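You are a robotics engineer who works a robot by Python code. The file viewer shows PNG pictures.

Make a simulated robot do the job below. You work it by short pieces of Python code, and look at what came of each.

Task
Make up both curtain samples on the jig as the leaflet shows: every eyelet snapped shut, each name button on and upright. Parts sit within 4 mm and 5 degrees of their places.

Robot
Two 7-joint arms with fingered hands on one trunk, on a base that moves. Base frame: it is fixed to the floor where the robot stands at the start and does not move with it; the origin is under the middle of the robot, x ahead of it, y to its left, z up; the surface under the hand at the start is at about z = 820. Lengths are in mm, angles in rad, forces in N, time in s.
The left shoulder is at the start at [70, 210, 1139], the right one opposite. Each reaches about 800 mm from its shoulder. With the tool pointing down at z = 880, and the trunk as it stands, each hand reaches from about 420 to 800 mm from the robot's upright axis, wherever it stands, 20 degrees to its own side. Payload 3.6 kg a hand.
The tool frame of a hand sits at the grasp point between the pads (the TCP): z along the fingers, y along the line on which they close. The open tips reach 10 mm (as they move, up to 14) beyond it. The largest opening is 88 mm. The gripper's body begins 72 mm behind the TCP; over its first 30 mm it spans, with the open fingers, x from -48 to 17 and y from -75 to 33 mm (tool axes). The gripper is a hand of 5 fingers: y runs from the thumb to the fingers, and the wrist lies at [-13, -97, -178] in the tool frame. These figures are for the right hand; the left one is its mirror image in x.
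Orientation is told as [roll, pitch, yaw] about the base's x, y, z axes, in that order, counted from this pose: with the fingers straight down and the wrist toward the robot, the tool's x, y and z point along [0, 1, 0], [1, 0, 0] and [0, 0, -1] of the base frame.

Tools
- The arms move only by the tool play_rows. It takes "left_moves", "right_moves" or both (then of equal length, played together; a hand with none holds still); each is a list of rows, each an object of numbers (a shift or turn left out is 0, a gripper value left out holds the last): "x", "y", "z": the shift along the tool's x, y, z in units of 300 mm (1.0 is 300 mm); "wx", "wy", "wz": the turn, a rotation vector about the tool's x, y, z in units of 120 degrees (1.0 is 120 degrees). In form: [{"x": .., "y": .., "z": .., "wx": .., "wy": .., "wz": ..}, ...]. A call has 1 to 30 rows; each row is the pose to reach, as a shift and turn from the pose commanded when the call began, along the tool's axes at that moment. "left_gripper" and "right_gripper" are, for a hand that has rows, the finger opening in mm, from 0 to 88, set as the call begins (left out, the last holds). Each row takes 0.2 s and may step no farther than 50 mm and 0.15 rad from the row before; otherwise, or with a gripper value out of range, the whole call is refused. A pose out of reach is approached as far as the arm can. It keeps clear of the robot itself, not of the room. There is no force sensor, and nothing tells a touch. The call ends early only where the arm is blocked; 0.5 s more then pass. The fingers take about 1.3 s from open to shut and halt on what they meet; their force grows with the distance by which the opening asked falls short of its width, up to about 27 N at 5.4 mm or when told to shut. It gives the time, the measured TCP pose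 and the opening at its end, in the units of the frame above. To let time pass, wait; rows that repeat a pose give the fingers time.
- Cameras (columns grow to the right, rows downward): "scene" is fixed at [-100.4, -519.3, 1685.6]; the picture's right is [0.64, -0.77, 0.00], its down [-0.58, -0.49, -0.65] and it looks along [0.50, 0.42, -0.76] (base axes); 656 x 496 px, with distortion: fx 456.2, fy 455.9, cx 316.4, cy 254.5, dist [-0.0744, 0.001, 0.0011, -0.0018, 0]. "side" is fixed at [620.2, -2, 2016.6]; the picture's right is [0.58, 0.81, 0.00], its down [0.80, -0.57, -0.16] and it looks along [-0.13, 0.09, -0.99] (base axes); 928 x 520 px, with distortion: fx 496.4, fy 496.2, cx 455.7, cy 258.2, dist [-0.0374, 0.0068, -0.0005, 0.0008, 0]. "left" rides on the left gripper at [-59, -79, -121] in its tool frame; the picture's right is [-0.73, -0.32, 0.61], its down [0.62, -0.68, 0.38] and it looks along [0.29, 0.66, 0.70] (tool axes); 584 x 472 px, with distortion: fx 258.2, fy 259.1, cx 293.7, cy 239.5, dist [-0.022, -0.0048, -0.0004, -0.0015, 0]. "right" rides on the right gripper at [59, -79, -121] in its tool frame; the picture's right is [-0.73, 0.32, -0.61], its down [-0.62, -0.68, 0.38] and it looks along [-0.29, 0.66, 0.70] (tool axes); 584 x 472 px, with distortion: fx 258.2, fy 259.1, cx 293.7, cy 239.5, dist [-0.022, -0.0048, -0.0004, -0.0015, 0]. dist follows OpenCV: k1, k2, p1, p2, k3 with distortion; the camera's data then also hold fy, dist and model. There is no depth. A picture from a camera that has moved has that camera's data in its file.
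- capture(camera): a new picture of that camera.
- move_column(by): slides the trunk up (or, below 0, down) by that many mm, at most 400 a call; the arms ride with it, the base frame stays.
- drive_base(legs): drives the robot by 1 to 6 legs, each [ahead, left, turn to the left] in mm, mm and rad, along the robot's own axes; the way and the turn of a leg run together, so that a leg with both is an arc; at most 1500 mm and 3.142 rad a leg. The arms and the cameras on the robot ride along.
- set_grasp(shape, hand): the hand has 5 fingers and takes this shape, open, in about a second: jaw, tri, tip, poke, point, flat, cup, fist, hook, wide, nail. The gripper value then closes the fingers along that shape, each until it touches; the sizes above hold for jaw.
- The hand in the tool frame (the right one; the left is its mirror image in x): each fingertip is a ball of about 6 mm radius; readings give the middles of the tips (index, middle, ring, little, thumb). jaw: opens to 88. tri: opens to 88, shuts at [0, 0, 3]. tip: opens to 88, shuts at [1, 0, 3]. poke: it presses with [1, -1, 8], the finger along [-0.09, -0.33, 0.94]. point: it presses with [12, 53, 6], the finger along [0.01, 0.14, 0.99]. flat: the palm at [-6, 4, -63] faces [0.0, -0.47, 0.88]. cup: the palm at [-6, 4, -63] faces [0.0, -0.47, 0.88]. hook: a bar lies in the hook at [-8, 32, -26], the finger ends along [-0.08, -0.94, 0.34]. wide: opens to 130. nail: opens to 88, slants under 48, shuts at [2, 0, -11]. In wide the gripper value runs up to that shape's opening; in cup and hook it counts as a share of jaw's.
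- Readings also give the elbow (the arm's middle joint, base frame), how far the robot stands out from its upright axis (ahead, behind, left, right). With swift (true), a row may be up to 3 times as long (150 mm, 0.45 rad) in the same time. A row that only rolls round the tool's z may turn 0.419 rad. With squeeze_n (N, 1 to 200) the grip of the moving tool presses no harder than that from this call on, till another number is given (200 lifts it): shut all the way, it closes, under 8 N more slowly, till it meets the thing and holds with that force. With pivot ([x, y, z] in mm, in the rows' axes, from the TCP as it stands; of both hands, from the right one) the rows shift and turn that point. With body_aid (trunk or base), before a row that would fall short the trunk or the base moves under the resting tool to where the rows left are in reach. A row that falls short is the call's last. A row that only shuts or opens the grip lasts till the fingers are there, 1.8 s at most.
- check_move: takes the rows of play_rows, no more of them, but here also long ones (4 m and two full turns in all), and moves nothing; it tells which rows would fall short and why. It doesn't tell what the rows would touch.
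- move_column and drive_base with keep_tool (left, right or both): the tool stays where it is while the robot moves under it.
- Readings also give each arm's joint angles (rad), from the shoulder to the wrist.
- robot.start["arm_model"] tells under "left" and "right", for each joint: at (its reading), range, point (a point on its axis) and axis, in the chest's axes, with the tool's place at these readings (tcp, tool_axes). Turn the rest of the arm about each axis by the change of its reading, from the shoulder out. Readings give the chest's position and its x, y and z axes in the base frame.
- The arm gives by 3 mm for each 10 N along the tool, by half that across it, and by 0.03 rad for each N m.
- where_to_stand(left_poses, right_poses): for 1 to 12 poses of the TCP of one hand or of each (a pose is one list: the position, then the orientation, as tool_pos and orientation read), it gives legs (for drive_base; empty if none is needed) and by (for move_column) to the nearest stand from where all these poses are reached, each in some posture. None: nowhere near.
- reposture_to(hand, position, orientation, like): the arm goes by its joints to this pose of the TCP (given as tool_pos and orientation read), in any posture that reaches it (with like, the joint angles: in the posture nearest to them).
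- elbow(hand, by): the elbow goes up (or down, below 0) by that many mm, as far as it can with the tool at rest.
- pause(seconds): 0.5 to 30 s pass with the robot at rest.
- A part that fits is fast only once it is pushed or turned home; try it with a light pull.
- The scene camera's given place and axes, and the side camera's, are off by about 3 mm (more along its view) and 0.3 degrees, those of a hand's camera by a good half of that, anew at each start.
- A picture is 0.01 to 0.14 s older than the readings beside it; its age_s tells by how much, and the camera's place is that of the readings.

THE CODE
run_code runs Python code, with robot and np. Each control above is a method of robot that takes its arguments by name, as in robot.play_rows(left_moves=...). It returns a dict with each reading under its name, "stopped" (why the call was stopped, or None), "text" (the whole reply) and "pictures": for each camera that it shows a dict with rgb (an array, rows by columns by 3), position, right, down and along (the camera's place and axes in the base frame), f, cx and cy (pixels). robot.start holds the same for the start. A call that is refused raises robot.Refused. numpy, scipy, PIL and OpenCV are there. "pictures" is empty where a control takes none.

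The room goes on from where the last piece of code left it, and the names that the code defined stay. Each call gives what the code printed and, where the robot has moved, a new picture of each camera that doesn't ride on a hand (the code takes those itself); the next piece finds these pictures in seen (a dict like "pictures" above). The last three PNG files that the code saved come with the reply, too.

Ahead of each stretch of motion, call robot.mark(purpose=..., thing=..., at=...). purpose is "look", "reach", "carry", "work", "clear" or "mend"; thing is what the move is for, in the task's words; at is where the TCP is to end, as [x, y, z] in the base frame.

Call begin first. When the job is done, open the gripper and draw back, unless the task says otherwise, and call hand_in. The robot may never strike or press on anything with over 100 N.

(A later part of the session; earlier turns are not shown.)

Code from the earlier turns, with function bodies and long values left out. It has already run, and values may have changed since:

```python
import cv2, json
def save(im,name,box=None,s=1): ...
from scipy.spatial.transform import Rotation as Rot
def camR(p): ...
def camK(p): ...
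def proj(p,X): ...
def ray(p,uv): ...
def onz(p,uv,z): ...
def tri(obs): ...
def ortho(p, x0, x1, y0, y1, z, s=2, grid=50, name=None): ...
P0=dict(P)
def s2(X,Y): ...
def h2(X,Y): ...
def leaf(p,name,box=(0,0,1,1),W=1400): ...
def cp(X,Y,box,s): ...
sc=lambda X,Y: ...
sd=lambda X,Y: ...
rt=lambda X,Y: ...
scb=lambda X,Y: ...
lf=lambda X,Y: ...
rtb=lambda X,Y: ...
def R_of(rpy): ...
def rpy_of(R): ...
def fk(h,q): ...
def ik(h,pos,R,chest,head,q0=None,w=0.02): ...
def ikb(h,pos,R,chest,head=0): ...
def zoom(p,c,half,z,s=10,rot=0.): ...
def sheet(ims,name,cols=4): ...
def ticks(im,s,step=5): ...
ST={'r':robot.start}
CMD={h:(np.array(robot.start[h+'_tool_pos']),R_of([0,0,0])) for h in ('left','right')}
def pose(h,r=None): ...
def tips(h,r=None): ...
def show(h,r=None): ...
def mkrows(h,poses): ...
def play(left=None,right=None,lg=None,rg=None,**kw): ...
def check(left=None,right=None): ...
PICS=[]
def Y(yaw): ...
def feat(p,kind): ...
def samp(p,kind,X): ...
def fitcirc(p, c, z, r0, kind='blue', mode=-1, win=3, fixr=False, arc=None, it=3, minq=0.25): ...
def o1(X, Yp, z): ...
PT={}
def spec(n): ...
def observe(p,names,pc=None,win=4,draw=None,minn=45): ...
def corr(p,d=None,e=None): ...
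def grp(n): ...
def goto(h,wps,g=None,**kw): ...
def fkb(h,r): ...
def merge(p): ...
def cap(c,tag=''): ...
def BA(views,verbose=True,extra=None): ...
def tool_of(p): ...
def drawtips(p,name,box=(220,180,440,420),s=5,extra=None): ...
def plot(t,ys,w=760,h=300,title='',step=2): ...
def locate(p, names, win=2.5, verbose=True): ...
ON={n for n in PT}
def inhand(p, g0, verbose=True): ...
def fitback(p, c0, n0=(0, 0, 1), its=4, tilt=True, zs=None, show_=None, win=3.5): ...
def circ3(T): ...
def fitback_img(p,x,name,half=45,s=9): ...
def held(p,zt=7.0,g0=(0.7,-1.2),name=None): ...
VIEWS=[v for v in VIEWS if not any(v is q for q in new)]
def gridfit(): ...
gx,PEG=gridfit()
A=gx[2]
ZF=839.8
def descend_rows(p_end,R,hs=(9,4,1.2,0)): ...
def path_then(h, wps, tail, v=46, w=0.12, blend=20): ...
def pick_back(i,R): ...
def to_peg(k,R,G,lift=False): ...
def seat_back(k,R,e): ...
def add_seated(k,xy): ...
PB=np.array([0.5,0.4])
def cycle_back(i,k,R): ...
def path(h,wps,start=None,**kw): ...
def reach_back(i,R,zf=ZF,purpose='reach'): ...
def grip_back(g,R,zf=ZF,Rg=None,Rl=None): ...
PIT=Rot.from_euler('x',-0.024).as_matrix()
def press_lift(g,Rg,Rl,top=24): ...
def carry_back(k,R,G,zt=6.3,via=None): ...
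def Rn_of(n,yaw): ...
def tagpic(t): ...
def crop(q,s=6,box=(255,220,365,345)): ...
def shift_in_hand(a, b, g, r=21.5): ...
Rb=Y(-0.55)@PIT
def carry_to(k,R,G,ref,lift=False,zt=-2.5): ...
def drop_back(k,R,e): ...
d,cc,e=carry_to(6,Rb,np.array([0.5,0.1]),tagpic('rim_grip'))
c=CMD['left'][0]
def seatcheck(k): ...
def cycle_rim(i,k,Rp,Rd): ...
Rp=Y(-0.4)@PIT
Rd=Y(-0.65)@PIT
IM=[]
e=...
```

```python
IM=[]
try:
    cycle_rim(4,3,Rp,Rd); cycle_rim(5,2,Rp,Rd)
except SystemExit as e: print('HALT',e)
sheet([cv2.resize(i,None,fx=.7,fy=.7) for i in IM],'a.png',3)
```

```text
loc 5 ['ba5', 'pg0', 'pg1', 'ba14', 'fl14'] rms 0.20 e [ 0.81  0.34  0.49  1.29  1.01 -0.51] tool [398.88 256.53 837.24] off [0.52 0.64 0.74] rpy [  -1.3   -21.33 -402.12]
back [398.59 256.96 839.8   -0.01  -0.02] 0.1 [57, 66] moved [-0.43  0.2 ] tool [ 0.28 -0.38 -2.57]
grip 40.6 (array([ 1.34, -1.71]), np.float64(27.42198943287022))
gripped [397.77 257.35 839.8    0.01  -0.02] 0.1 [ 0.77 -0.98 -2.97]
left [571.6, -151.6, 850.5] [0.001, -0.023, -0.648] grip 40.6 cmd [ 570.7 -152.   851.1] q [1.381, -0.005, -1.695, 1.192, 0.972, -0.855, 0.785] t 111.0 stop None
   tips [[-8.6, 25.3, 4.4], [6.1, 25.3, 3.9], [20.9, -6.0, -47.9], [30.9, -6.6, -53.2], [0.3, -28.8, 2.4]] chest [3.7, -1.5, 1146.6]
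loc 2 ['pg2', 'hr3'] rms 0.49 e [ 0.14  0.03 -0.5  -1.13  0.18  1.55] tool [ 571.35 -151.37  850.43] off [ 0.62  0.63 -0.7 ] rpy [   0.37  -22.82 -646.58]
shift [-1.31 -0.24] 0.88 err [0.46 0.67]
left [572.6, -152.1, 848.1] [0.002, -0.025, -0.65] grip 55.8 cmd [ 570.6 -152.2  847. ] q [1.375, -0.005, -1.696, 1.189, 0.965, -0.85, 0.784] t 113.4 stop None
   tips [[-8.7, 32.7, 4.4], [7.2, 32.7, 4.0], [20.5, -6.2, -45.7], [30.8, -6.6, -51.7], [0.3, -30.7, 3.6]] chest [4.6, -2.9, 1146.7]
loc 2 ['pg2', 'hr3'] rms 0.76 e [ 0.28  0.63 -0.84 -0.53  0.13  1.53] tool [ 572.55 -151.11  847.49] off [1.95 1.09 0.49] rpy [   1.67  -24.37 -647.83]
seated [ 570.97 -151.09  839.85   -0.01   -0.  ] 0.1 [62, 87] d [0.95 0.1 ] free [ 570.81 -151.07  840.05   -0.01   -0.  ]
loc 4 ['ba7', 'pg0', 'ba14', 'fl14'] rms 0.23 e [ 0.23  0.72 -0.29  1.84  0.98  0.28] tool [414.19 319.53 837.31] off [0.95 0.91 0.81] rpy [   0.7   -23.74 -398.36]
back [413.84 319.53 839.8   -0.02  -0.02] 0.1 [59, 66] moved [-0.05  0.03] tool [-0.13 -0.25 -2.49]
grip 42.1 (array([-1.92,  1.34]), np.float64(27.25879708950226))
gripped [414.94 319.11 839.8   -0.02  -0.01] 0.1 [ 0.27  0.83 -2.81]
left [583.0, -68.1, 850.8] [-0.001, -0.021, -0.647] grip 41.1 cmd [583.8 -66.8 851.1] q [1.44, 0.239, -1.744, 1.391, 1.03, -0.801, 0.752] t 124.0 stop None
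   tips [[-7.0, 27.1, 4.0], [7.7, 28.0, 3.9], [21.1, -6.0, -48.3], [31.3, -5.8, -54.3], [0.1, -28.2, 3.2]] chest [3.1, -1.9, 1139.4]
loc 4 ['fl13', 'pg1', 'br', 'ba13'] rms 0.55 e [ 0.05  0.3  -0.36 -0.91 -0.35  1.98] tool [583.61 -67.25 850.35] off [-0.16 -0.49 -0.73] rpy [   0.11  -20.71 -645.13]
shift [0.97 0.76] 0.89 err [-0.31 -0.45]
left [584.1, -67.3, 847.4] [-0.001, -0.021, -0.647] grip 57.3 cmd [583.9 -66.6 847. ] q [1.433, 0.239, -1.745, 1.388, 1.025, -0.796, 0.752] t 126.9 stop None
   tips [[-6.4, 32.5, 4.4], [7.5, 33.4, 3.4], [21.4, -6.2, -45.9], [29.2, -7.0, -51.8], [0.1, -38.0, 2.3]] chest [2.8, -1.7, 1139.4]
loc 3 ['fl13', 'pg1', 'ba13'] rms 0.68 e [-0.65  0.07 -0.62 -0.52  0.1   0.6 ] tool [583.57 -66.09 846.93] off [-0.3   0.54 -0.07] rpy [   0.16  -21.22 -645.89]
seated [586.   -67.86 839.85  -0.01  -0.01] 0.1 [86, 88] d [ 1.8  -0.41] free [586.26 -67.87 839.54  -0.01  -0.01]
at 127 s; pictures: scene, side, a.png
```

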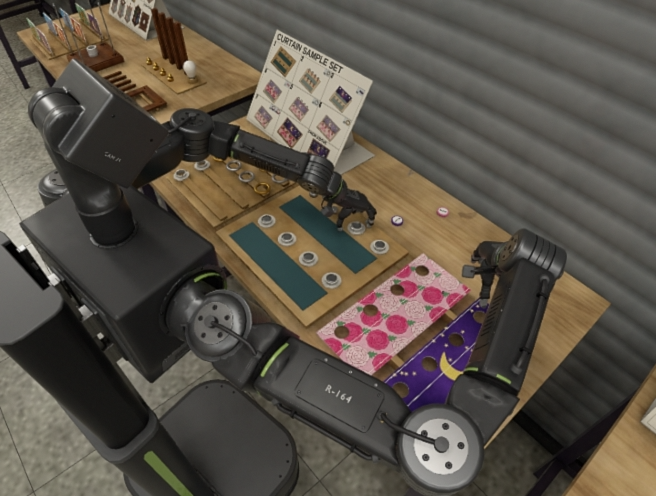

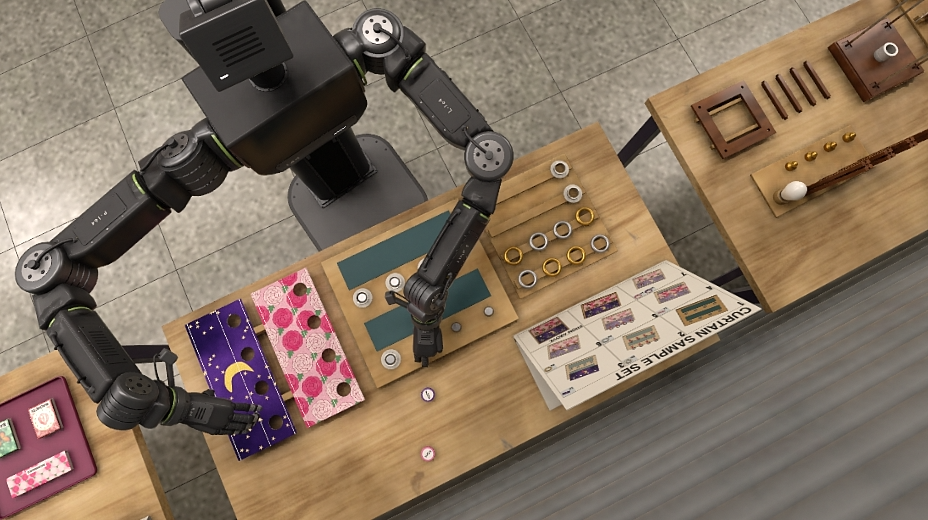

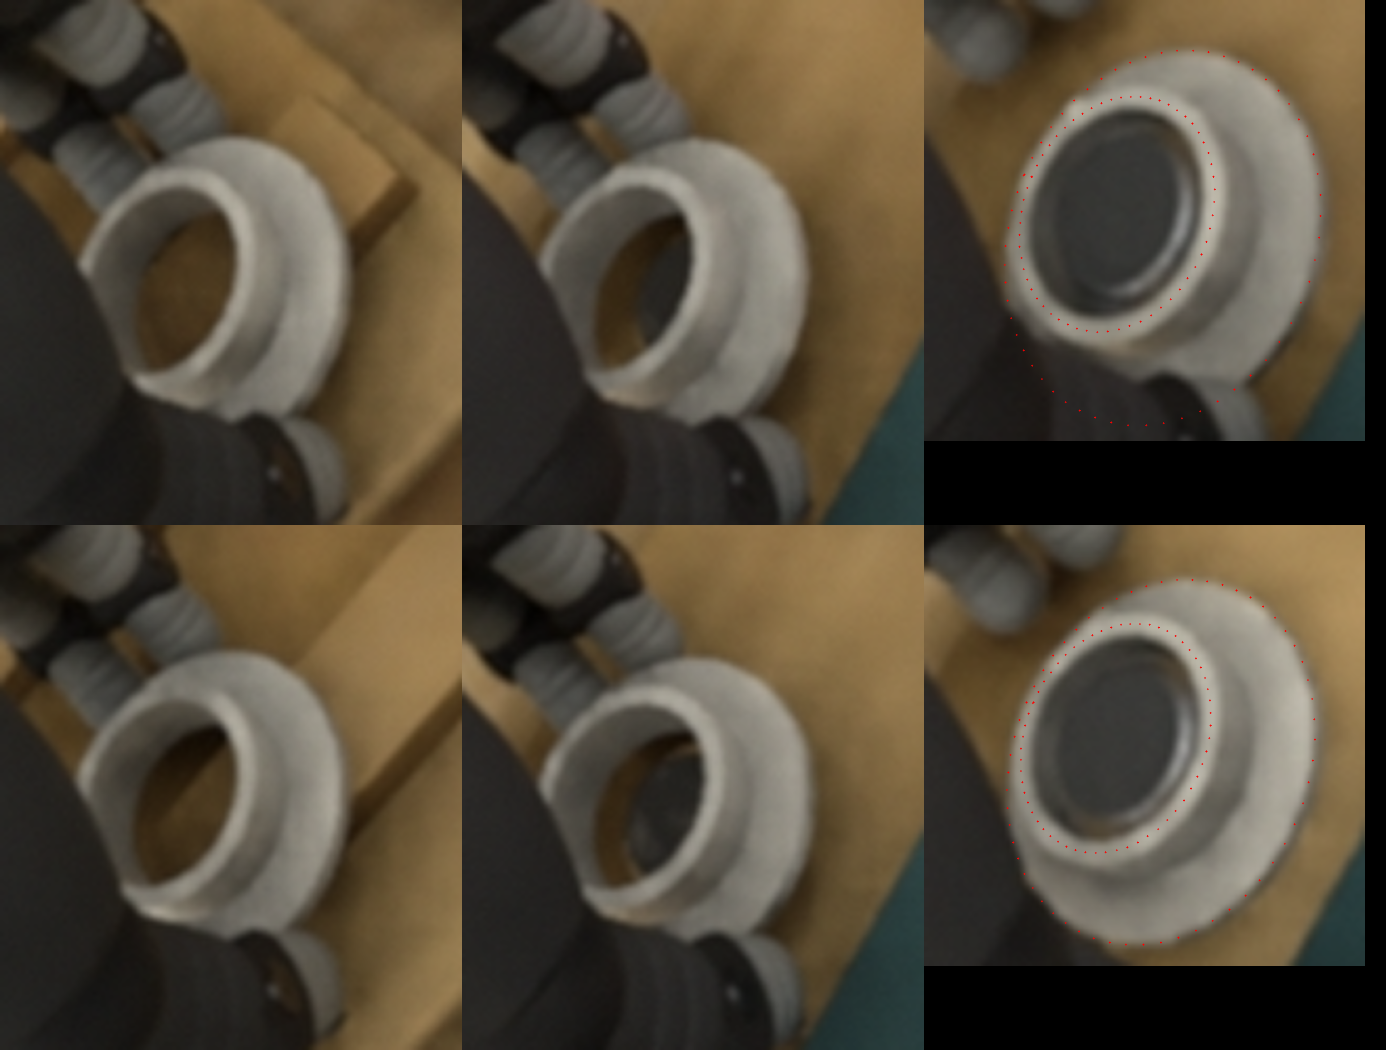

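```python
IM=[]
try:
    cycle_rim(3,1,Rp,Rd); cycle_rim(7,0,Rp,Rd)
except SystemExit as e: print('HALT',e)
sheet([cv2.resize(i,None,fx=.7,fy=.7) for i in IM],'a.png',3)
```

```text
loc 3 ['ba7', 'fl7', 'ri2'] rms 0.18 e [ 0.64 -0.36 -0.03  0.17  0.33 -0.06] tool [501.14 440.2  837.51] off [0.45 1.06 1.01] rpy [  -0.55  -23.68 -404.51]
back [501.46 440.05 839.8   -0.02  -0.02] 0.1 [57, 62] moved [0.12 0.04] tool [-0.01  0.41 -2.28]
grip 41.5 (array([-2.32, -0.42]), np.float64(27.765568788019692))
gripped [501.58 440.04 839.8   -0.02  -0.01] 0.1 [ 0.74 -0.01 -2.53]
left [598.9, 16.2, 850.0] [-0.003, -0.023, -0.654] grip 41.2 cmd [598.3  16.1 851.1] q [1.386, 0.452, -1.681, 1.461, 1.08, -0.756, 0.557] t 137.3 stop None
   tips [[-7.3, 26.9, 3.9], [6.8, 27.0, 4.5], [20.8, -6.1, -47.6], [29.9, -6.5, -53.4], [-0.2, -28.1, 3.3]] chest [2.6, -0.3, 1147.9]
loc 7 ['fl13', 'ba12', 'pg0', 'br', 'bm', 'ba13', 'fl12'] rms 0.60 e [ 0.23 -0.14 -0.21 -1.2  -1.46  0.15] tool [599.16  15.88 850.71] off [ 0.82 -0.23 -0.39] rpy [  -1.35  -25.78 -653.97]
shift [-0.11  0.62] 0.92 err [ 0.68 -0.19]
left [597.2, 15.4, 847.6] [-0.001, -0.027, -0.653] grip 59.3 cmd [598.1  16.2 847. ] q [1.379, 0.454, -1.682, 1.461, 1.072, -0.75, 0.559] t 139.7 stop None
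   tips [[-7.1, 32.4, 3.6], [6.3, 33.4, 3.9], [21.4, -5.6, -46.7], [29.7, -5.9, -52.3], [0.5, -40.6, 1.9]] chest [2.5, -0.3, 1147.9]
loc 6 ['fl13', 'ba12', 'pg0', 'bm', 'ba13', 'fl12'] rms 0.54 e [ 0.58  0.04 -0.9   0.01 -0.7   0.04] tool [598.66  16.61 847.2 ] off [0.52 0.45 0.2 ] rpy [  -0.75  -26.37 -652.6 ]
seated [599.03  16.1  839.85  -0.02  -0.  ] 0.1 [72, 88] d [ 0.65 -0.2 ] free [598.56  16.15 840.42  -0.01  -0.01]
loc 2 ['ri4', 'ri2'] rms 0.42 e [ 0.12 -0.3   0.55 -0.94 -0.76 -0.11] tool [430.79 452.05 837.35] off [-0.96  1.3   0.85] rpy [   0.23  -25.49 -397.85]
back [431.89 452.2  839.8   -0.02  -0.01] 0.11 [56, 63] moved [-0.52  0.59] tool [ 0.57  1.01 -2.43]
grip 41.9 (array([2.36, 0.6 ]), np.float64(27.468778495767094))
no features
gripped [432.51 450.06 839.8   -0.01  -0.01] 0.09 [-0.75  0.72 -3.02]
left [612.9, 101.1, 851.1] [-0.003, -0.027, -0.65] grip 41.3 cmd [612.8 101.5 851.1] q [1.426, 0.632, -1.719, 1.47, 1.271, -0.672, 0.325] t 150.1 stop None
   tips [[-6.5, 26.6, 2.9], [7.4, 27.6, 3.1], [21.3, -4.5, -50.6], [30.1, -6.8, -53.7], [0.1, -27.4, 3.2]] chest [1.4, -1.6, 1143.8]
loc 5 ['ba12', 'fl11', 'ba11', 'bm', 'fl12'] rms 0.22 e [ 0.2   0.14 -0.03 -0.98 -0.61 -0.02] tool [613.56 101.7  851.62] off [0.72 0.22 0.54] rpy [  -3.77  -27.15 -649.62]
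shift [ 0.71 -0.25] 0.96 err [0.56 0.27]
left [612.6, 102.6, 847.7] [-0.004, -0.024, -0.65] grip 52.7 cmd [612.7 101.4 847. ] q [1.417, 0.628, -1.719, 1.461, 1.269, -0.668, 0.321] t 153.7 stop None
   tips [[-8.6, 32.5, 3.5], [6.8, 33.0, 3.0], [20.9, -5.7, -47.3], [30.5, -6.9, -51.8], [0.5, -33.3, 2.3]] chest [0.9, -1.5, 1143.8]
loc 5 ['ba12', 'fl11', 'ba11', 'bm', 'fl12'] rms 0.27 e [ 0.96  0.44  0.04 -1.02 -0.61  0.84] tool [613.07 102.48 847.91] off [0.4  1.08 0.91] rpy [  -3.61  -25.03 -648.9 ]
seated [614.7  100.71 839.85  -0.02  -0.  ] 0.1 [77, 90] d [2.14 0.66] free [614.29 100.76 840.33  -0.01  -0.01]
at 154 s; pictures: scene, side, a.png
```

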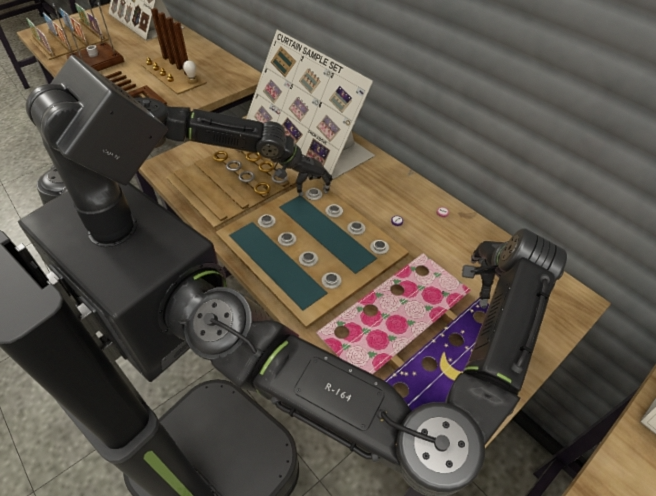

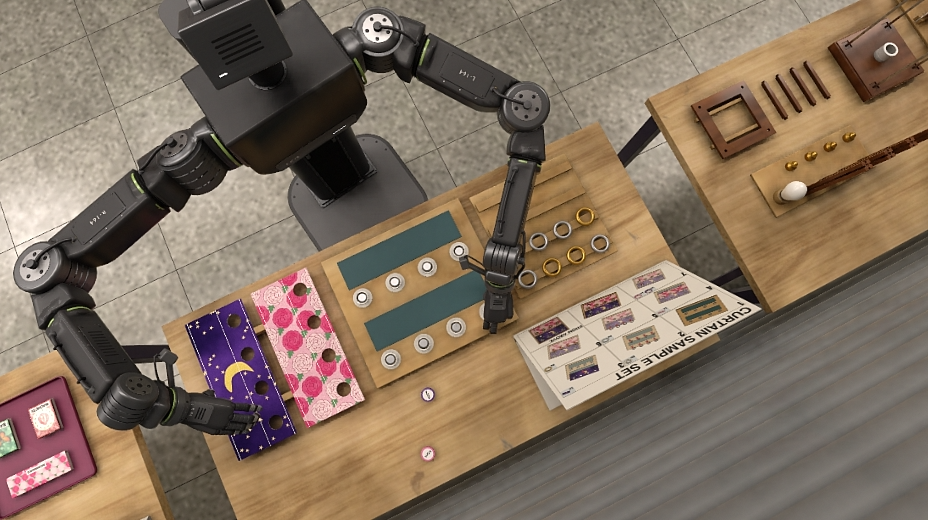

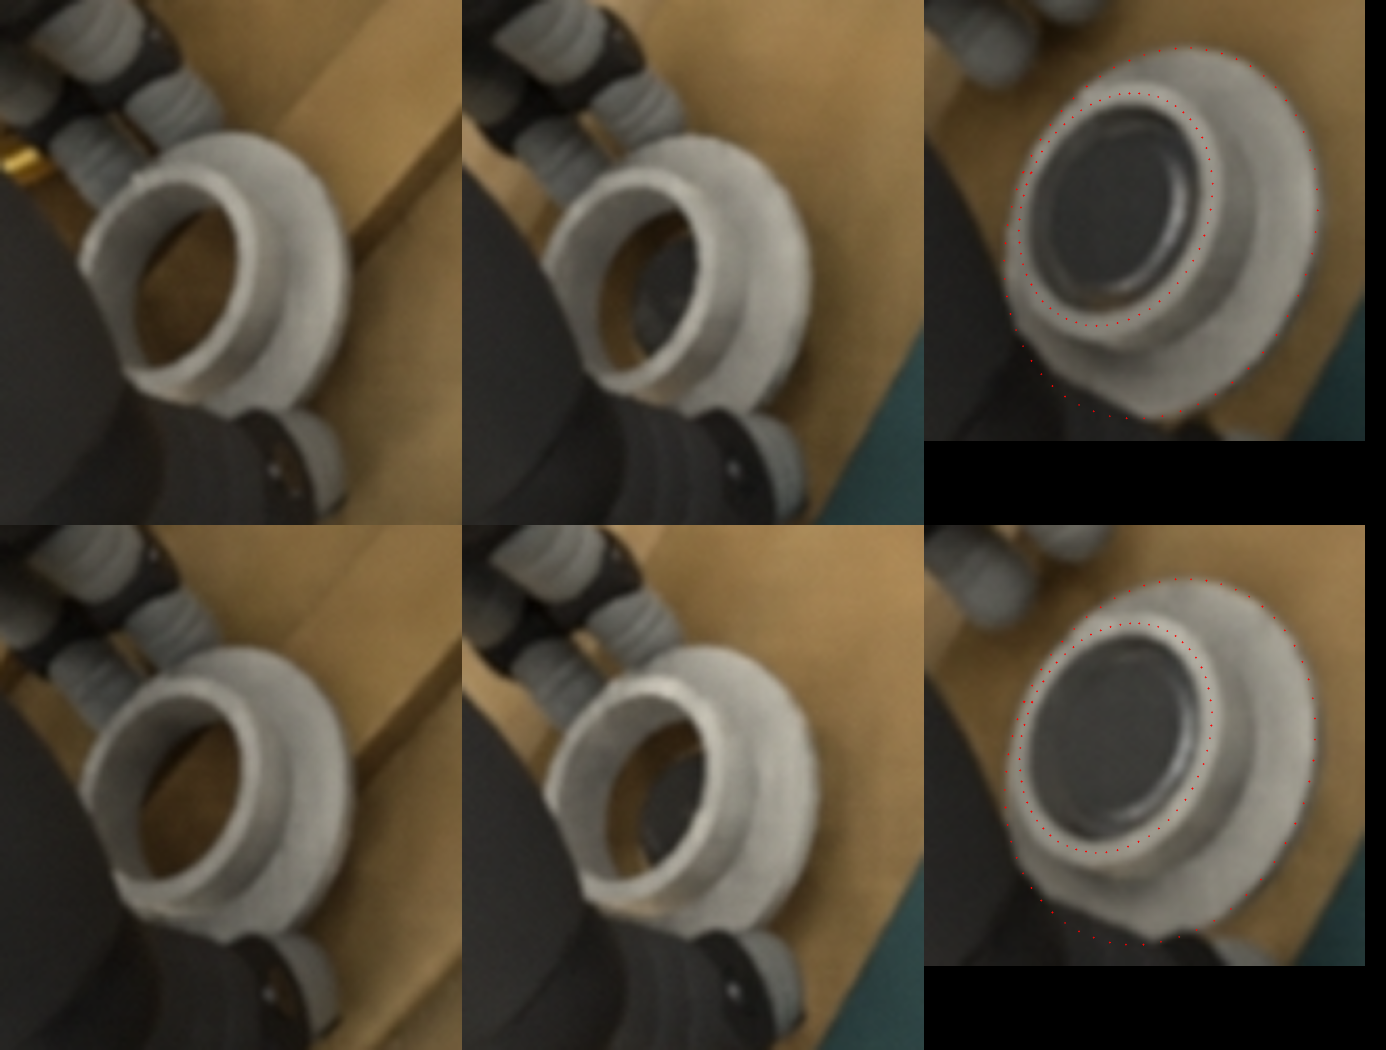

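```python
pc=cap('scene'); ps=cap('side'); qc=corr(pc); qs=corr(ps)
im=(np.clip(pc['rgb']/255.,0,1)**0.55*255).astype(np.uint8); save(im,'a.png',box=(140,330,656,496),s=3)
im=(np.clip(ps['rgb']/255.,0,1)**0.55*255).astype(np.uint8); save(im,'b.png',box=(60,110,460,420),s=3.5)
for n in PT:
    if n[:2] in('hm','hr'): print(n,PT[n],end='; ')
print()
pm=(PT['hm1']+PT['hm2'])/2; pr_=(PT['hr1']+PT['hr2'])/2
dm=np.r_[(PEG[1]+PEG[2])/2,856]; dr=np.r_[(PEG[5]+PEG[6])/2,856]
poses=[(pm,A),(pm+[0,0,50],A),(pr_,A),(dm,A-np.pi/2),(dm+[0,0,40],A-np.pi/2),(dr,A-np.pi/2)]
for bx,by,hd,cz in [(0,-230,0,1140),(0,-200,-0.17,1140),(30,-200,-0.17,1140),(0,-150,-0.3,1140),(40,-150,-0.3,1140),(0,-100,-0.45,1140),(0,-250,-0.17,1140),(40,-250,0,1140),(40,-200,-0.17,1080)]:
    out=[ikb('left',p_,Y(y),[bx+2,by,cz],hd) for p_,y in poses]
    print((bx,by,hd,cz),['%.0f/%.2f j%d'%(o[1],o[2],o[3]) for o in out])
r=robot.where_to_stand(left_poses=[[*map(float,p_),0,0,float(y)] for p_,y in poses]); print(r['text'])
```

```text
hr0 [ 312.71 -233.47  852.91]; hm0 [ 284.26 -400.79  852.91]; hr1 [ 396.66 -248.13  852.91]; hm1 [ 368.15 -415.1   852.91]; hr2 [ 480.09 -262.01  852.91]; hm2 [ 451.76 -429.28  852.91]; hr3 [ 564.07 -276.02  852.91]; hm3 [ 535.62 -443.58  852.91]; 
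(0, -230, 0, 1140) ['0/0.10 j2', '0/0.11 j2', '0/0.25 j6', '0/0.09 j6', '0/0.07 j6', '0/0.31 j6']
(0, -200, -0.17, 1140) ['0/0.17 j2', '0/0.17 j2', '0/0.22 j6', '0/0.20 j6', '0/0.17 j6', '0/0.37 j6']
(30, -200, -0.17, 1140) ['0/0.12 j2', '0/0.13 j2', '0/0.20 j6', '0/0.25 j6', '0/0.22 j6', '0/0.40 j6']
(0, -150, -0.3, 1140) ['0/0.17 j2', '0/0.17 j2', '0/0.21 j6', '0/0.28 j6', '0/0.24 j6', '0/0.45 j4']
(40, -150, -0.3, 1140) ['0/0.10 j2', '0/0.11 j2', '0/0.19 j6', '0/0.34 j6', '0/0.30 j6', '0/0.30 j4']
(0, -100, -0.45, 1140) ['0/0.17 j6', '0/0.19 j6', '0/0.20 j6', '0/0.35 j6', '0/0.31 j6', '0/0.34 j4']
(0, -250, -0.17, 1140) ['0/0.21 j6', '0/0.25 j6', '0/0.19 j6', '0/0.14 j6', '0/0.11 j6', '0/0.31 j6']
(40, -250, 0, 1140) ['0/0.10 j2', '0/0.11 j2', '0/0.21 j6', '0/0.17 j6', '0/0.14 j6', '0/0.32 j6']
(40, -200, -0.17, 1080) ['0/0.12 j2', '0/0.14 j2', '0/0.23 j4', '0/0.21 j6', '0/0.17 j6', '0/0.30 j6']
legs: [[75.0, -150.0, 0.0], [0.0, 0.0, -0.262]]
by: 0.0
at 154 s; pictures: scene, side, a.png, b.png
```

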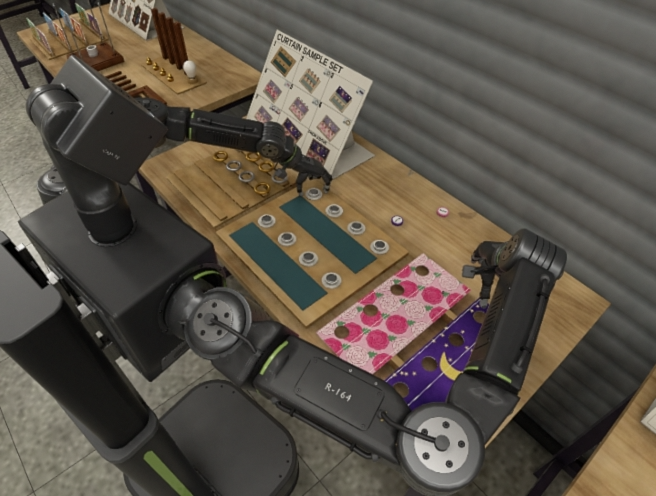

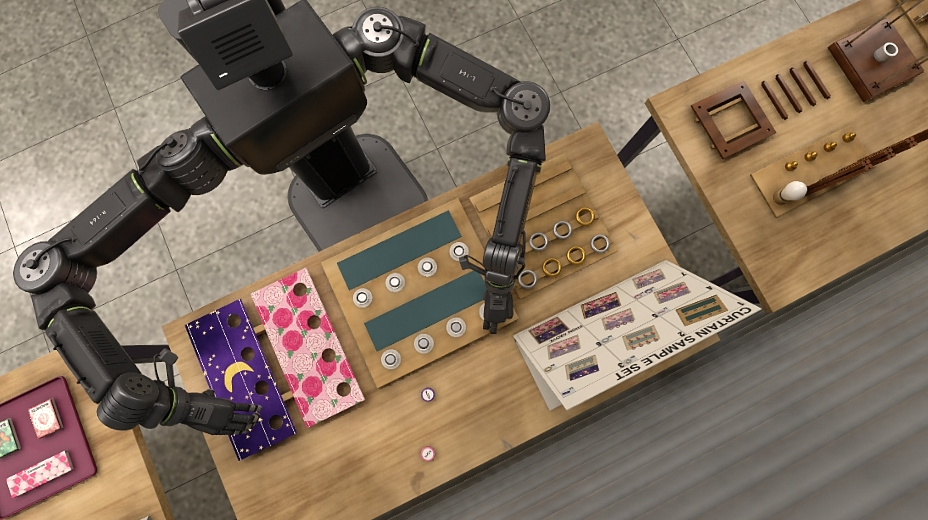

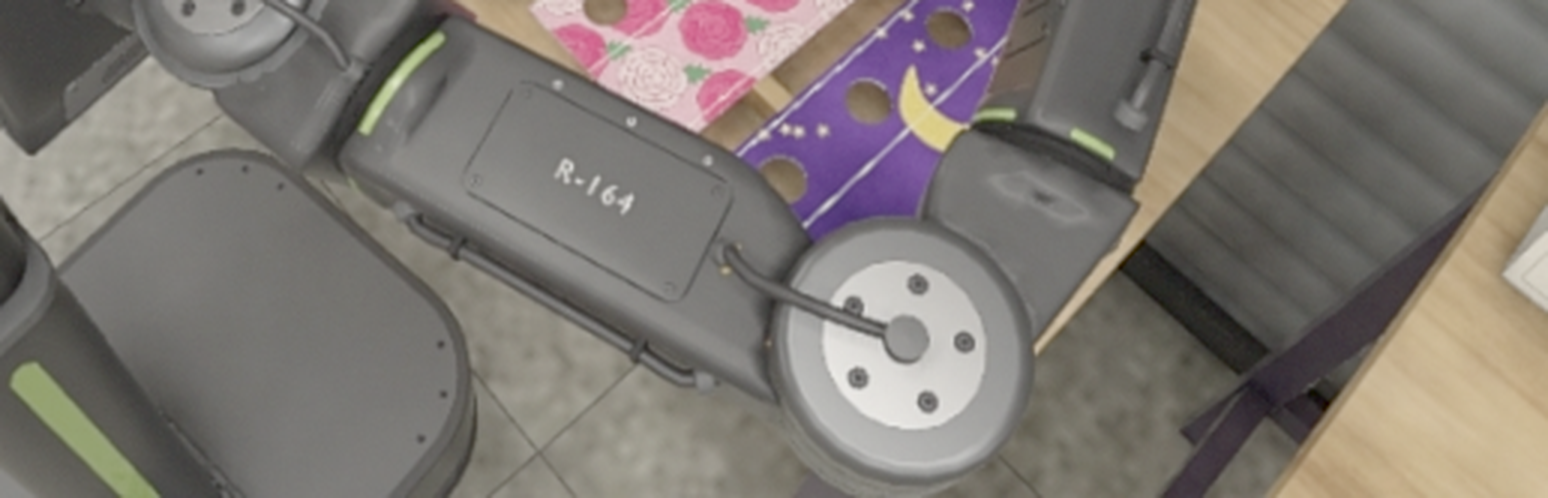

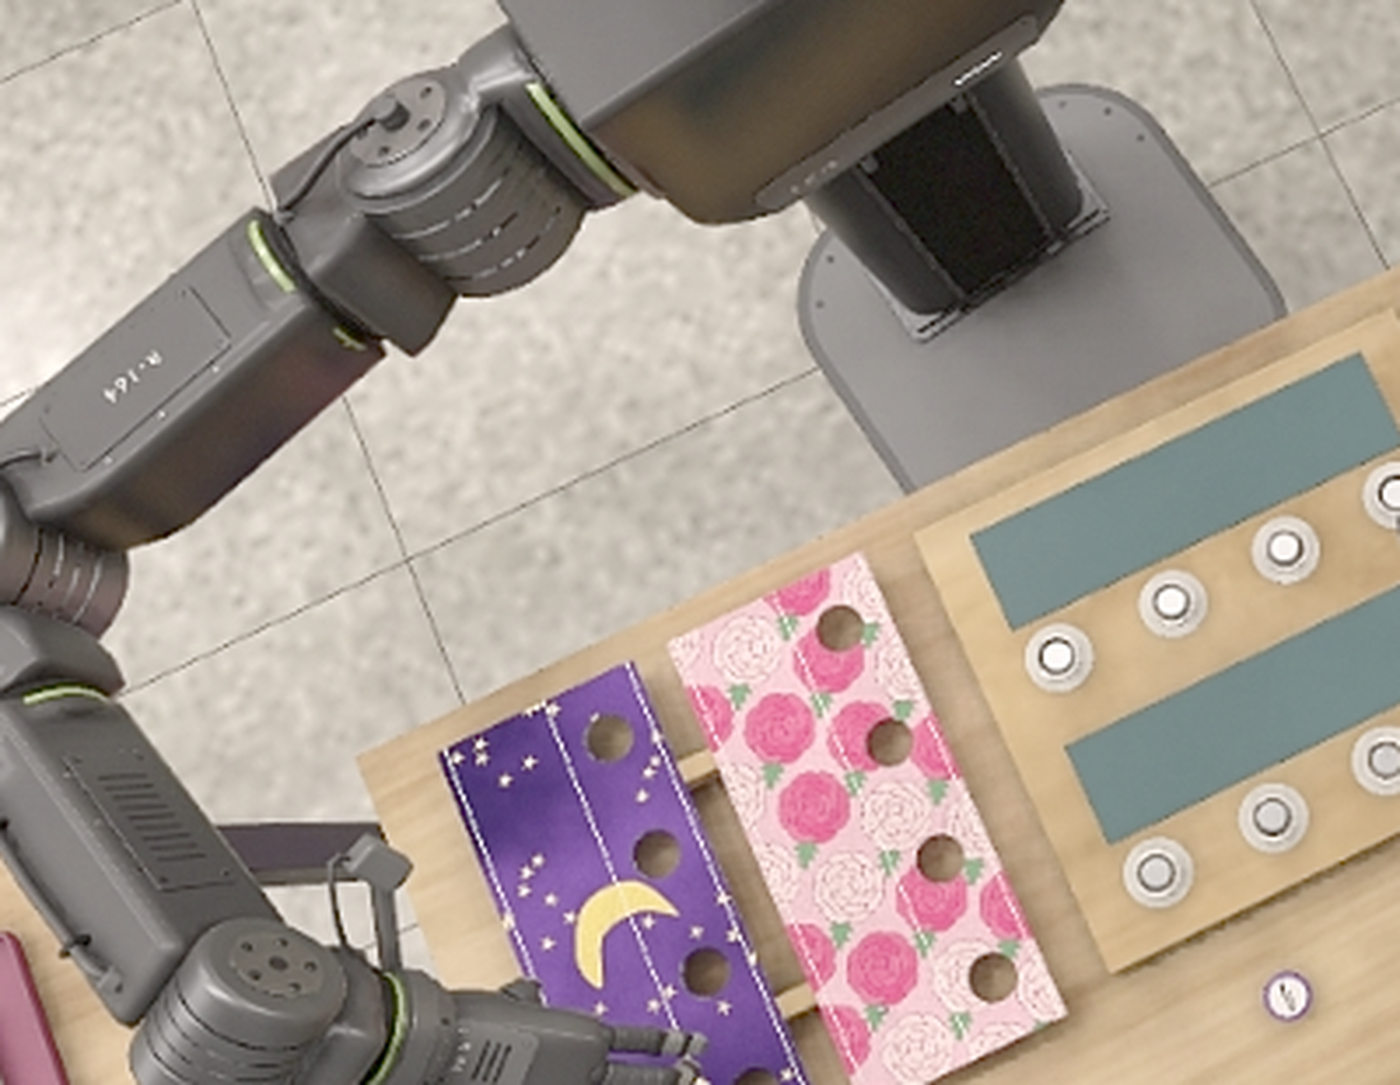

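```python
poses2=poses+[(np.r_[PT['ri7'][:2],840],-0.4),(np.r_[PT['ri3'][:2],840],-0.4),(np.r_[PT['ri0'][:2],840],-0.4),(np.r_[PEG[4],850],-0.65),(np.r_[PEG[7],850],-0.65),(np.r_[PEG[3],850],-0.65),(np.r_[PT['br'][:2],828],-0.4),(np.r_[PT['bm'][:2],828],-0.2),(np.r_[PT['bm'][:2],828],-1.5),(np.array([500,-130,846]),-1.5),(np.array([340,-103,846]),-0.7)]
for bx,by,hd,cz in [(0,-100,-0.45,1140),(-20,-100,-0.45,1140),(0,-120,-0.4,1140),(0,-140,-0.33,1140),(-20,-130,-0.37,1160)]:
    out=[ikb('left',p_,Y(y),[bx+2,by,cz],hd) for p_,y in poses2]
    print((bx,by,hd,cz),['%.0f/%.2f j%d'%(o[1],o[2],o[3]) for o in out])
for nm,z in (('bm',831.85),('br',831.85)):
    c=[q for q in PICS if q['cam'] in('left','right') and 'e' in q]
    c=[q for q in c if (PT[nm]-q['position'])@q['along']>50 and 15<proj(corr(q),PT[nm])[0]<569 and 15<proj(corr(q),PT[nm])[1]<457 and nm in q.get('obs',{})]
    c.sort(key=lambda q:np.linalg.norm(q['position']-PT[nm])**2/(q['position'][2]-z))
    print(nm,[(q['tag'],int(np.linalg.norm(q['position']-PT[nm]))) for q in c[:8]])
    sheet([zoom(corr(q),PT[nm],18,z,s=10,rot=A) for q in (c[:7]+[P0['right']])],nm+'.png')
```

```text
(0, -100, -0.45, 1140) ['0/0.17 j6', '0/0.19 j6', '0/0.20 j6', '0/0.35 j6', '0/0.31 j6', '0/0.34 j4', '0/0.44 j5', '0/0.44 j3', '0/0.57 j2', '0/0.19 j4', '0/0.03 j4', '0/0.45 j6', '9/0.16 j4', '0/0.43 j6', '0/0.40 j6', '0/0.56 j4', '45/0.00 j4']
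(-20, -100, -0.45, 1140) ['0/0.18 j6', '0/0.19 j6', '0/0.21 j6', '0/0.32 j6', '0/0.28 j6', '0/0.41 j4', '0/0.34 j4', '0/0.36 j5', '0/0.67 j4', '0/0.25 j4', '0/0.09 j4', '0/0.48 j6', '24/0.16 j4', '0/0.46 j6', '0/0.32 j6', '0/0.59 j6', '33/0.00 j4']
(0, -120, -0.4, 1140) ['0/0.17 j6', '0/0.19 j6', '0/0.20 j6', '0/0.33 j6', '0/0.28 j6', '0/0.37 j4', '0/0.32 j4', '0/0.31 j6', '0/0.66 j4', '0/0.24 j4', '0/0.03 j4', '0/0.47 j6', '12/0.16 j4', '0/0.44 j6', '0/0.37 j6', '0/0.58 j4', '45/0.00 j4']
(0, -140, -0.33, 1140) ['0/0.17 j2', '0/0.17 j2', '0/0.21 j6', '0/0.30 j6', '0/0.26 j6', '0/0.43 j4', '10/0.16 j4', '0/0.36 j6', '0/0.72 j4', '0/0.30 j4', '0/0.05 j4', '0/0.49 j6', '18/0.16 j4', '0/0.46 j6', '0/0.31 j6', '0/0.57 j6', '40/0.00 j4']
(-20, -130, -0.37, 1160) ['0/0.17 j6', '0/0.20 j6', '0/0.20 j6', '0/0.29 j6', '0/0.26 j6', '0/0.50 j4', '17/0.16 j4', '0/0.41 j5', '0/0.79 j4', '0/0.36 j4', '0/0.13 j4', '0/0.52 j6', '33/0.16 j4', '0/0.50 j6', '0/0.24 j6', '0/0.59 j6', '21/0.00 j4']
bm [('hov1', 276), ('seat1', 275), ('hov0', 322), ('seat0', 321), ('park', 532), ('park2', 533), ('w2', 534), ('hov6', 395)]
br [('hov2', 368), ('park', 570), ('park2', 571), ('w2', 572), ('hov1', 396), ('hov6', 513), ('hov6', 516), ('seat7', 505)]
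at 154 s; pictures: bm.png, br.png
```

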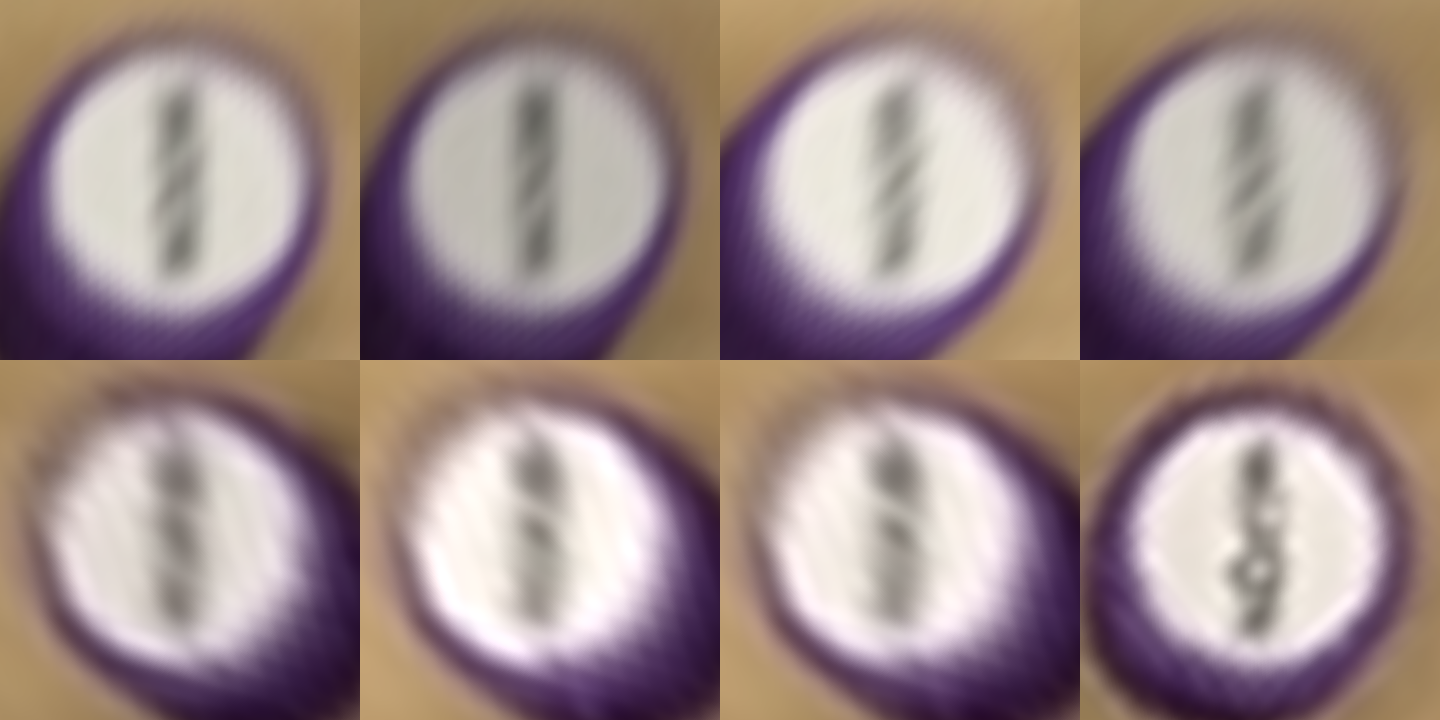

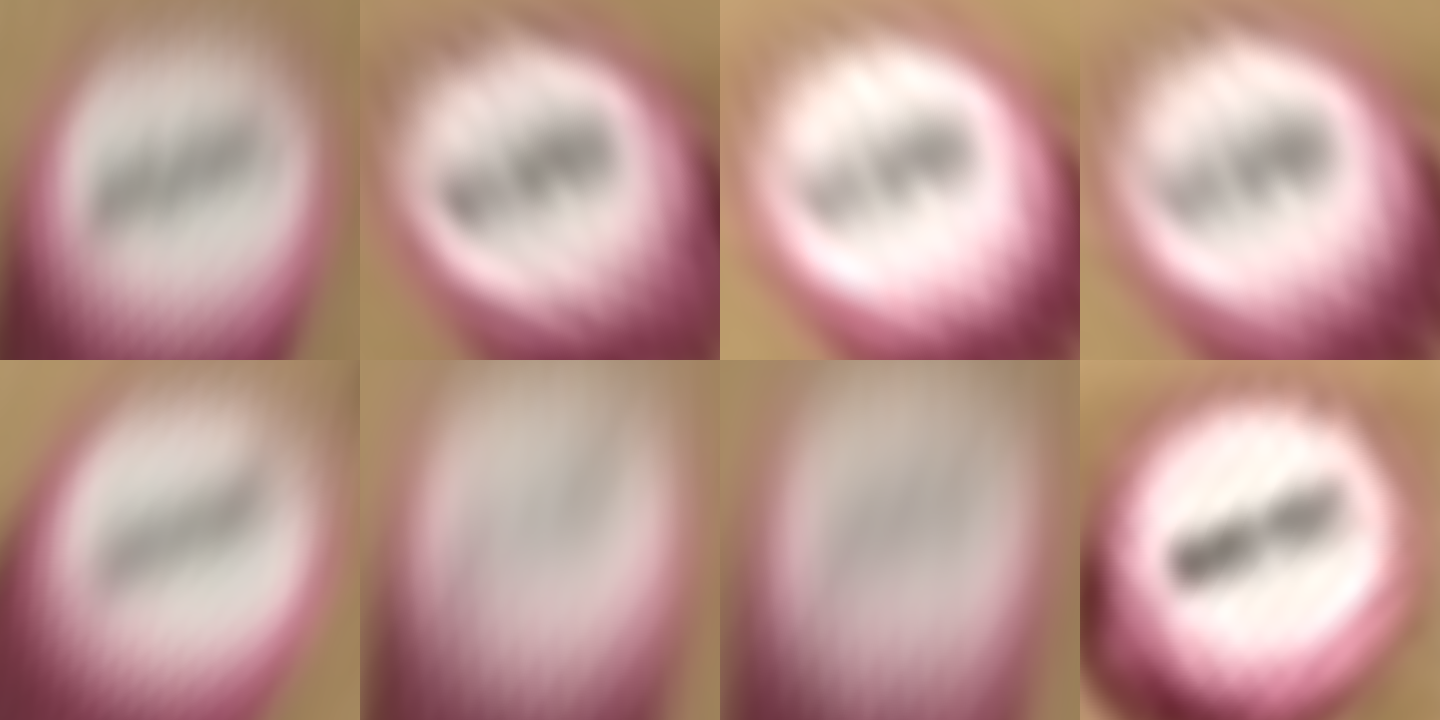

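```python
robot.mark(purpose='reach',thing='moon curtain panel',at=[410.,-422.,851.])
c,Rc=CMD['left']
goto('left',[(c+[0,0,22],Rc),(c+[-25,-10,60],Y(-0.5))],v=35,blend=12,g=68)
p=cap('left','leave'); locate(p,list(ON)); PLV=p
before={h:(CMD[h][0].copy(),CMD[h][1].copy()) for h in CMD}; b0=np.array(ST['r']['robot x, y, heading'])
# arc leg whose chord ends at (-20,-100)
th=-0.45; ch=np.array([-20,-100.]); k=(th/2)/np.sin(th/2); leg=k*(Rot.from_euler('z',-th/2).as_matrix()[:2,:2]@ch)
r=robot.drive_base(legs=[[float(leg[0]),float(leg[1]),th]]); ST['r']=r; print(r['text'][:1200]); print(b0,leg)
```

```text
loc 10 ['ba10', 'fl13', 'ba12', 'fl11', 'br', 'ba11', 'bm', 'ba13', 'fl10', 'fl12'] rms 0.17 e [ 0.59  0.35 -0.03 -0.22 -1.32  0.48] tool [588.01  91.39 905.71] off [ 0.34 -0.02 -1.29] rpy [   3.54    0.28 -504.04]
clock: 156.7
left_tool_pos: [547.8, -275.2, 905.4]
left_orientation: [-0.002, 0.001, -0.954]
left_grip_width: 66.0
left_shape: tri
left_fingertips: [[-8.2, 40.0, 2.9], [6.9, 40.1, 3.3], [20.9, -5.7, -47.3], [30.5, -6.9, -51.8], [-0.2, -40.2, 1.6]]
left_joint angles: [1.531, 0.67, -1.705, 1.674, 1.126, -0.874, 0.688]
left_elbow: [441.1, 95.1, 1134.1]
right_tool_pos: [215.0, -683.9, 1030.0]
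right_orientation: [0.0, 0.0, 0.143]
right_grip_width: 87.5
right_shape: jaw
right_fingertips: [[5.6, 49.1, 2.1], [-8.8, 50.5, 2.9], [-22.6, 50.5, -0.1], [-36.5, 48.3, -16.4], [-0.2, -50.2, 1.6]]
right_joint angles: [1.979, 1.538, -1.789, 1.744, 1.871, -1.157, -0.424]
right_elbow: [-152.1, -609.0, 1155.6]
trunk travel left (down, up): [-681.0, 259.0]
robot x, y, heading: [-23.8, -102.9, -0.461]
stands out: [648.0, 267.0, 447.0, 575.0]
chest position: [-16.9, -99.6, 1146.1]
chest axes: [[0.8964, -0.4433, -0.0027], [0.4433, 0.8964, -0.0005], [0.0026, -0.0008, 1.0]]
[-1.1   0.1  -0.01] [   2.84 -102.81]
at 157 s; pictures: scene, side
```

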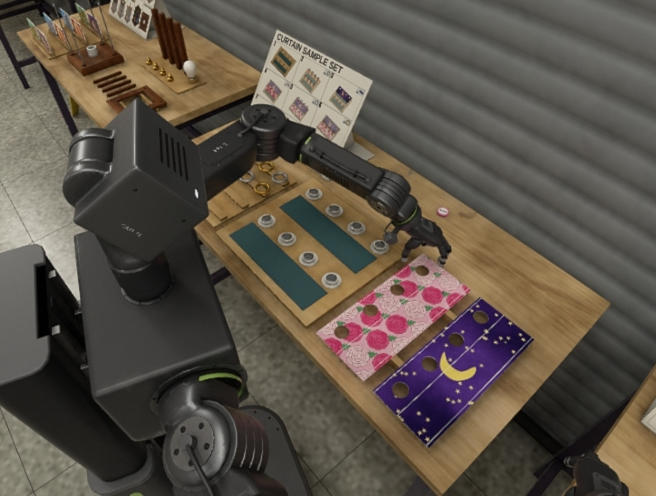

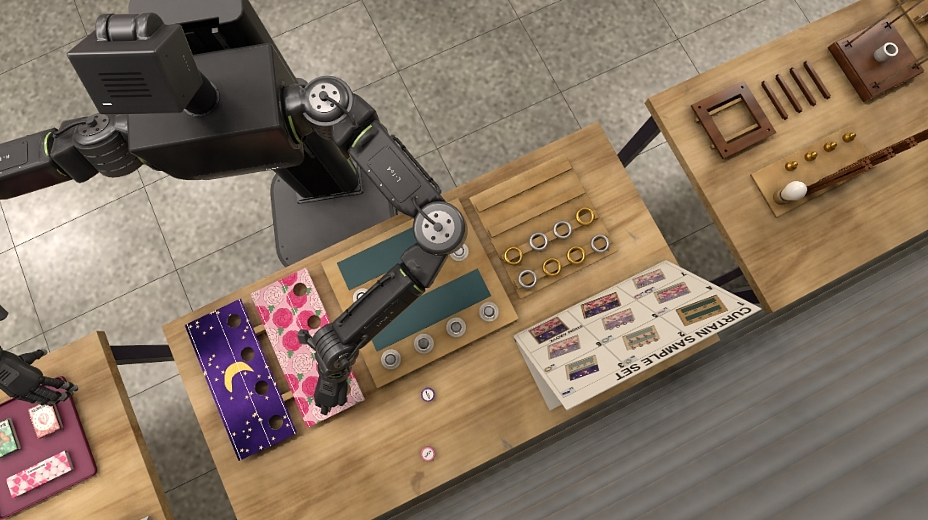

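```python
def rebase(before,b0,b1):
    Rz=Rot.from_euler('z',b1[2]-b0[2]).as_matrix()
    for h,(p_,R_) in before.items(): CMD[h]=(Rz@(p_-np.r_[b0[:2],0])+np.r_[b1[:2],0],Rz@R_)
rebase(before,[-1.1,0.1,-0.005],[-23.8,-102.9,-0.460])
for h in CMD: print(h,CMD[h][0],rpy_of(CMD[h][1])*1e3,pose(h)[0])
p=cap('left','overrose'); locate(p,list(ON)); PRO=p; save(p['rgb'],'a.png',s=2)
JIG=[n for n in ON if n[:2] in('fl','ba')]
print(sorted(ON))
sd2=cap('side'); sc2=cap('scene')
add=[PLV,PRO,sd2,sc2]+[tagpic(t) for t in('seat0','seat1','seat7','hov7','hov6','nailopen','seat3')]
avail={'seat0':range(8),'seat1':range(1,8),'seat7':range(4,8),'hov7':range(4,7),'hov6':range(4,6),'nailopen':range(4,6),'seat3':range(3,8)}
for q in add:
    ks=avail.get(q.get('tag'),range(8))
    nm=[n for n in PT if n[:2] in('hr','hm','bm','br')]+['%s1%d'%(a,k) for k in ks for a in('fl','ba')]
    q['obs']=observe(q,nm,corr(q),win=2.2,minn=50)
VIEWS+=add
BA(VIEWS,2)
for n in PT:
    if n[:2] in('hm','hr') or n[:3]=='fl1': print(n,PT[n],end='; ')
```

```text
left [ 545.2  -279.63  907.  ] [   0.    0. -955.] [ 547.8 -275.2  905.4]
right [ 214.75 -687.29 1030.  ] [  0.   0. 145.] [ 215.  -683.9 1030. ]
loc 5 ['hr2', 'hm2', 'hm3', 'br', 'hr3'] rms 0.32 e [-0.5  -0.58  0.    1.59 -1.04 -0.24] tool [ 547.14 -275.72  905.7 ] off [ 1.94  3.91 -1.3 ] rpy [  -1.38    2.1  -954.33]
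['ba10', 'ba11', 'ba12', 'ba13', 'ba14', 'ba15', 'ba16', 'ba17', 'bm', 'br', 'fl10', 'fl11', 'fl12', 'fl13', 'fl14', 'fl15', 'fl16', 'fl17', 'hm0', 'hm1', 'hm2', 'hm3', 'hr0', 'hr1', 'hr2', 'hr3', 'ri0', 'ri1', 'ri2', 'ri3', 'ri4', 'ri5', 'ri6', 'ri7']
   side None 42 rms 0.17 None []
   scene None 41 rms 0.23 None []
   left None 25 rms 0.21 [-0.3  -0.22  0.18 -2.04 -1.13  0.14] []
   left b0hover 17 rms 0.18 [ 0.14 -0.53  0.09 -0.26 -0.14 -0.21] []
   right None 7 rms 0.12 [-0.09  0.23 -0.17  0.41  0.23 -0.19] []
   right park 14 rms 0.25 [-0.01 -0.23 -0.04 -0.42 -0.29 -0.59] [('pg6', array([-0.4,  1.2]))]
   left b0low2 11 rms 0.17 [-0.09  0.55 -0.11  1.01 -0.3  -1.11] []
   right park2 15 rms 0.24 [ 0.14  0.14  0.27 -0.28 -0.62  0.32] []
   left b0at2 9 rms 0.65 [ 0.42 -0.11  0.17  0.03 -0.21 -0.32] [('ri7', array([0.2, 2.1])), ('pg0', array([-0.6, -1.2]))]
   left p4hover 4 rms 0.13 [-0.44  0.23 -0.51  0.43 -0.64  0.21] []
   left b0again 7 rms 0.09 [-0.07 -0.85  0.84  0.44  0.36 -0.65] []
   left fallen 6 rms 0.28 [-0.61  0.16 -0.15  0.37 -1.08 -1.01] []
   left fallen2 9 rms 0.44 [ 0.1  -0.35  0.14 -0.7  -1.06  1.29] [('pg2', array([ 0.3, -1.2]))]
   left lift2 8 rms 0.14 [-0.09  0.34 -0.03 -0.37 -0.09  0.45] []
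   left leave 10 rms 0.07 [ 0.37  0.09  0.24 -0.52 -0.57  0.54] []
   left overrose 5 rms 0.13 [-0.39 -0.72 -0.01  1.18 -0.49 -0.21] []
   side  16 rms 0.10 None []
   scene  19 rms 0.18 None []
   left seat0 7 rms 0.06 [ 0.6   0.16  0.36 -0.91 -0.05  0.77] []
   left seat1 7 rms 0.10 [ 0.22 -0.02 -0.46  0.35  0.33 -0.22] []
   left seat7 7 rms 0.33 [ 0.26 -0.01 -0.53  1.36  1.82  0.94] [('br', array([-0.4,  1.1]))]
   left hov7 4 rms 0.17 [-0.67  0.12 -0.34  0.96  1.45 -0.02] []
   left hov6 6 rms 0.09 [ 0.23  0.6   0.19  0.8  -0.19 -0.46] []
   left nailopen 6 rms 0.05 [ 0.17 -0.3   0.3  -0.57  0.39 -0.67] []
   left seat3 3 rms 0.09 [ 0.07  0.69 -0.45 -0.2   0.08  0.84] []
scene [-0.29 -2.02 -0.19 -1.24  4.56 -1.83] +- [1.33 1.63 1.39 1.34 1.08 0.82]
side [-0.03  0.64 -0.33 -1.38 -1.72  0.28] +- [1.88 2.26 1.47 1.88 1.54 0.78]
left [-0.08  0.55  2.19  3.16  2.13 -2.77] +- [0.85 0.81 1.04 0.86 0.93 0.79]
right [-0.45 -0.59 -2.38  1.34 -2.53  0.29] +- [0.98 0.8  1.13 1.28 1.45 1.24]
{'b': (830.43, 1.39), 'ba': (847.69, 1.37), 'fl': (839.59, 1.37), 'h': (852.32, 1.37), 'pg': (844.47, 1.37), 'ri': (839.78, 1.45)}
fl1 [478.61 309.44 839.59]; hr0 [ 312.75 -233.73  852.32]; hm0 [ 284.33 -401.05  852.32]; hr1 [ 396.64 -248.    852.32]; hm1 [ 368.14 -415.25  852.32]; hr2 [ 480.13 -262.    852.32]; hm2 [ 451.92 -429.47  852.32]; hr3 [ 563.91 -276.26  852.32]; hm3 [ 535.73 -443.82  852.32]; fl14 [455.53 126.87 839.59]; fl15 [442.61  43.12 839.59]; fl16 [428.06 -40.79 839.59]; fl17 [ 413.24 -124.79  839.59]; fl13 [ 570.64 -151.17  839.59]; fl12 [585.49 -67.9  839.59]; fl11 [598.63  15.83 839.59]; fl10 [614.18 100.27 839.59];
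at 157 s; pictures: a.png
```

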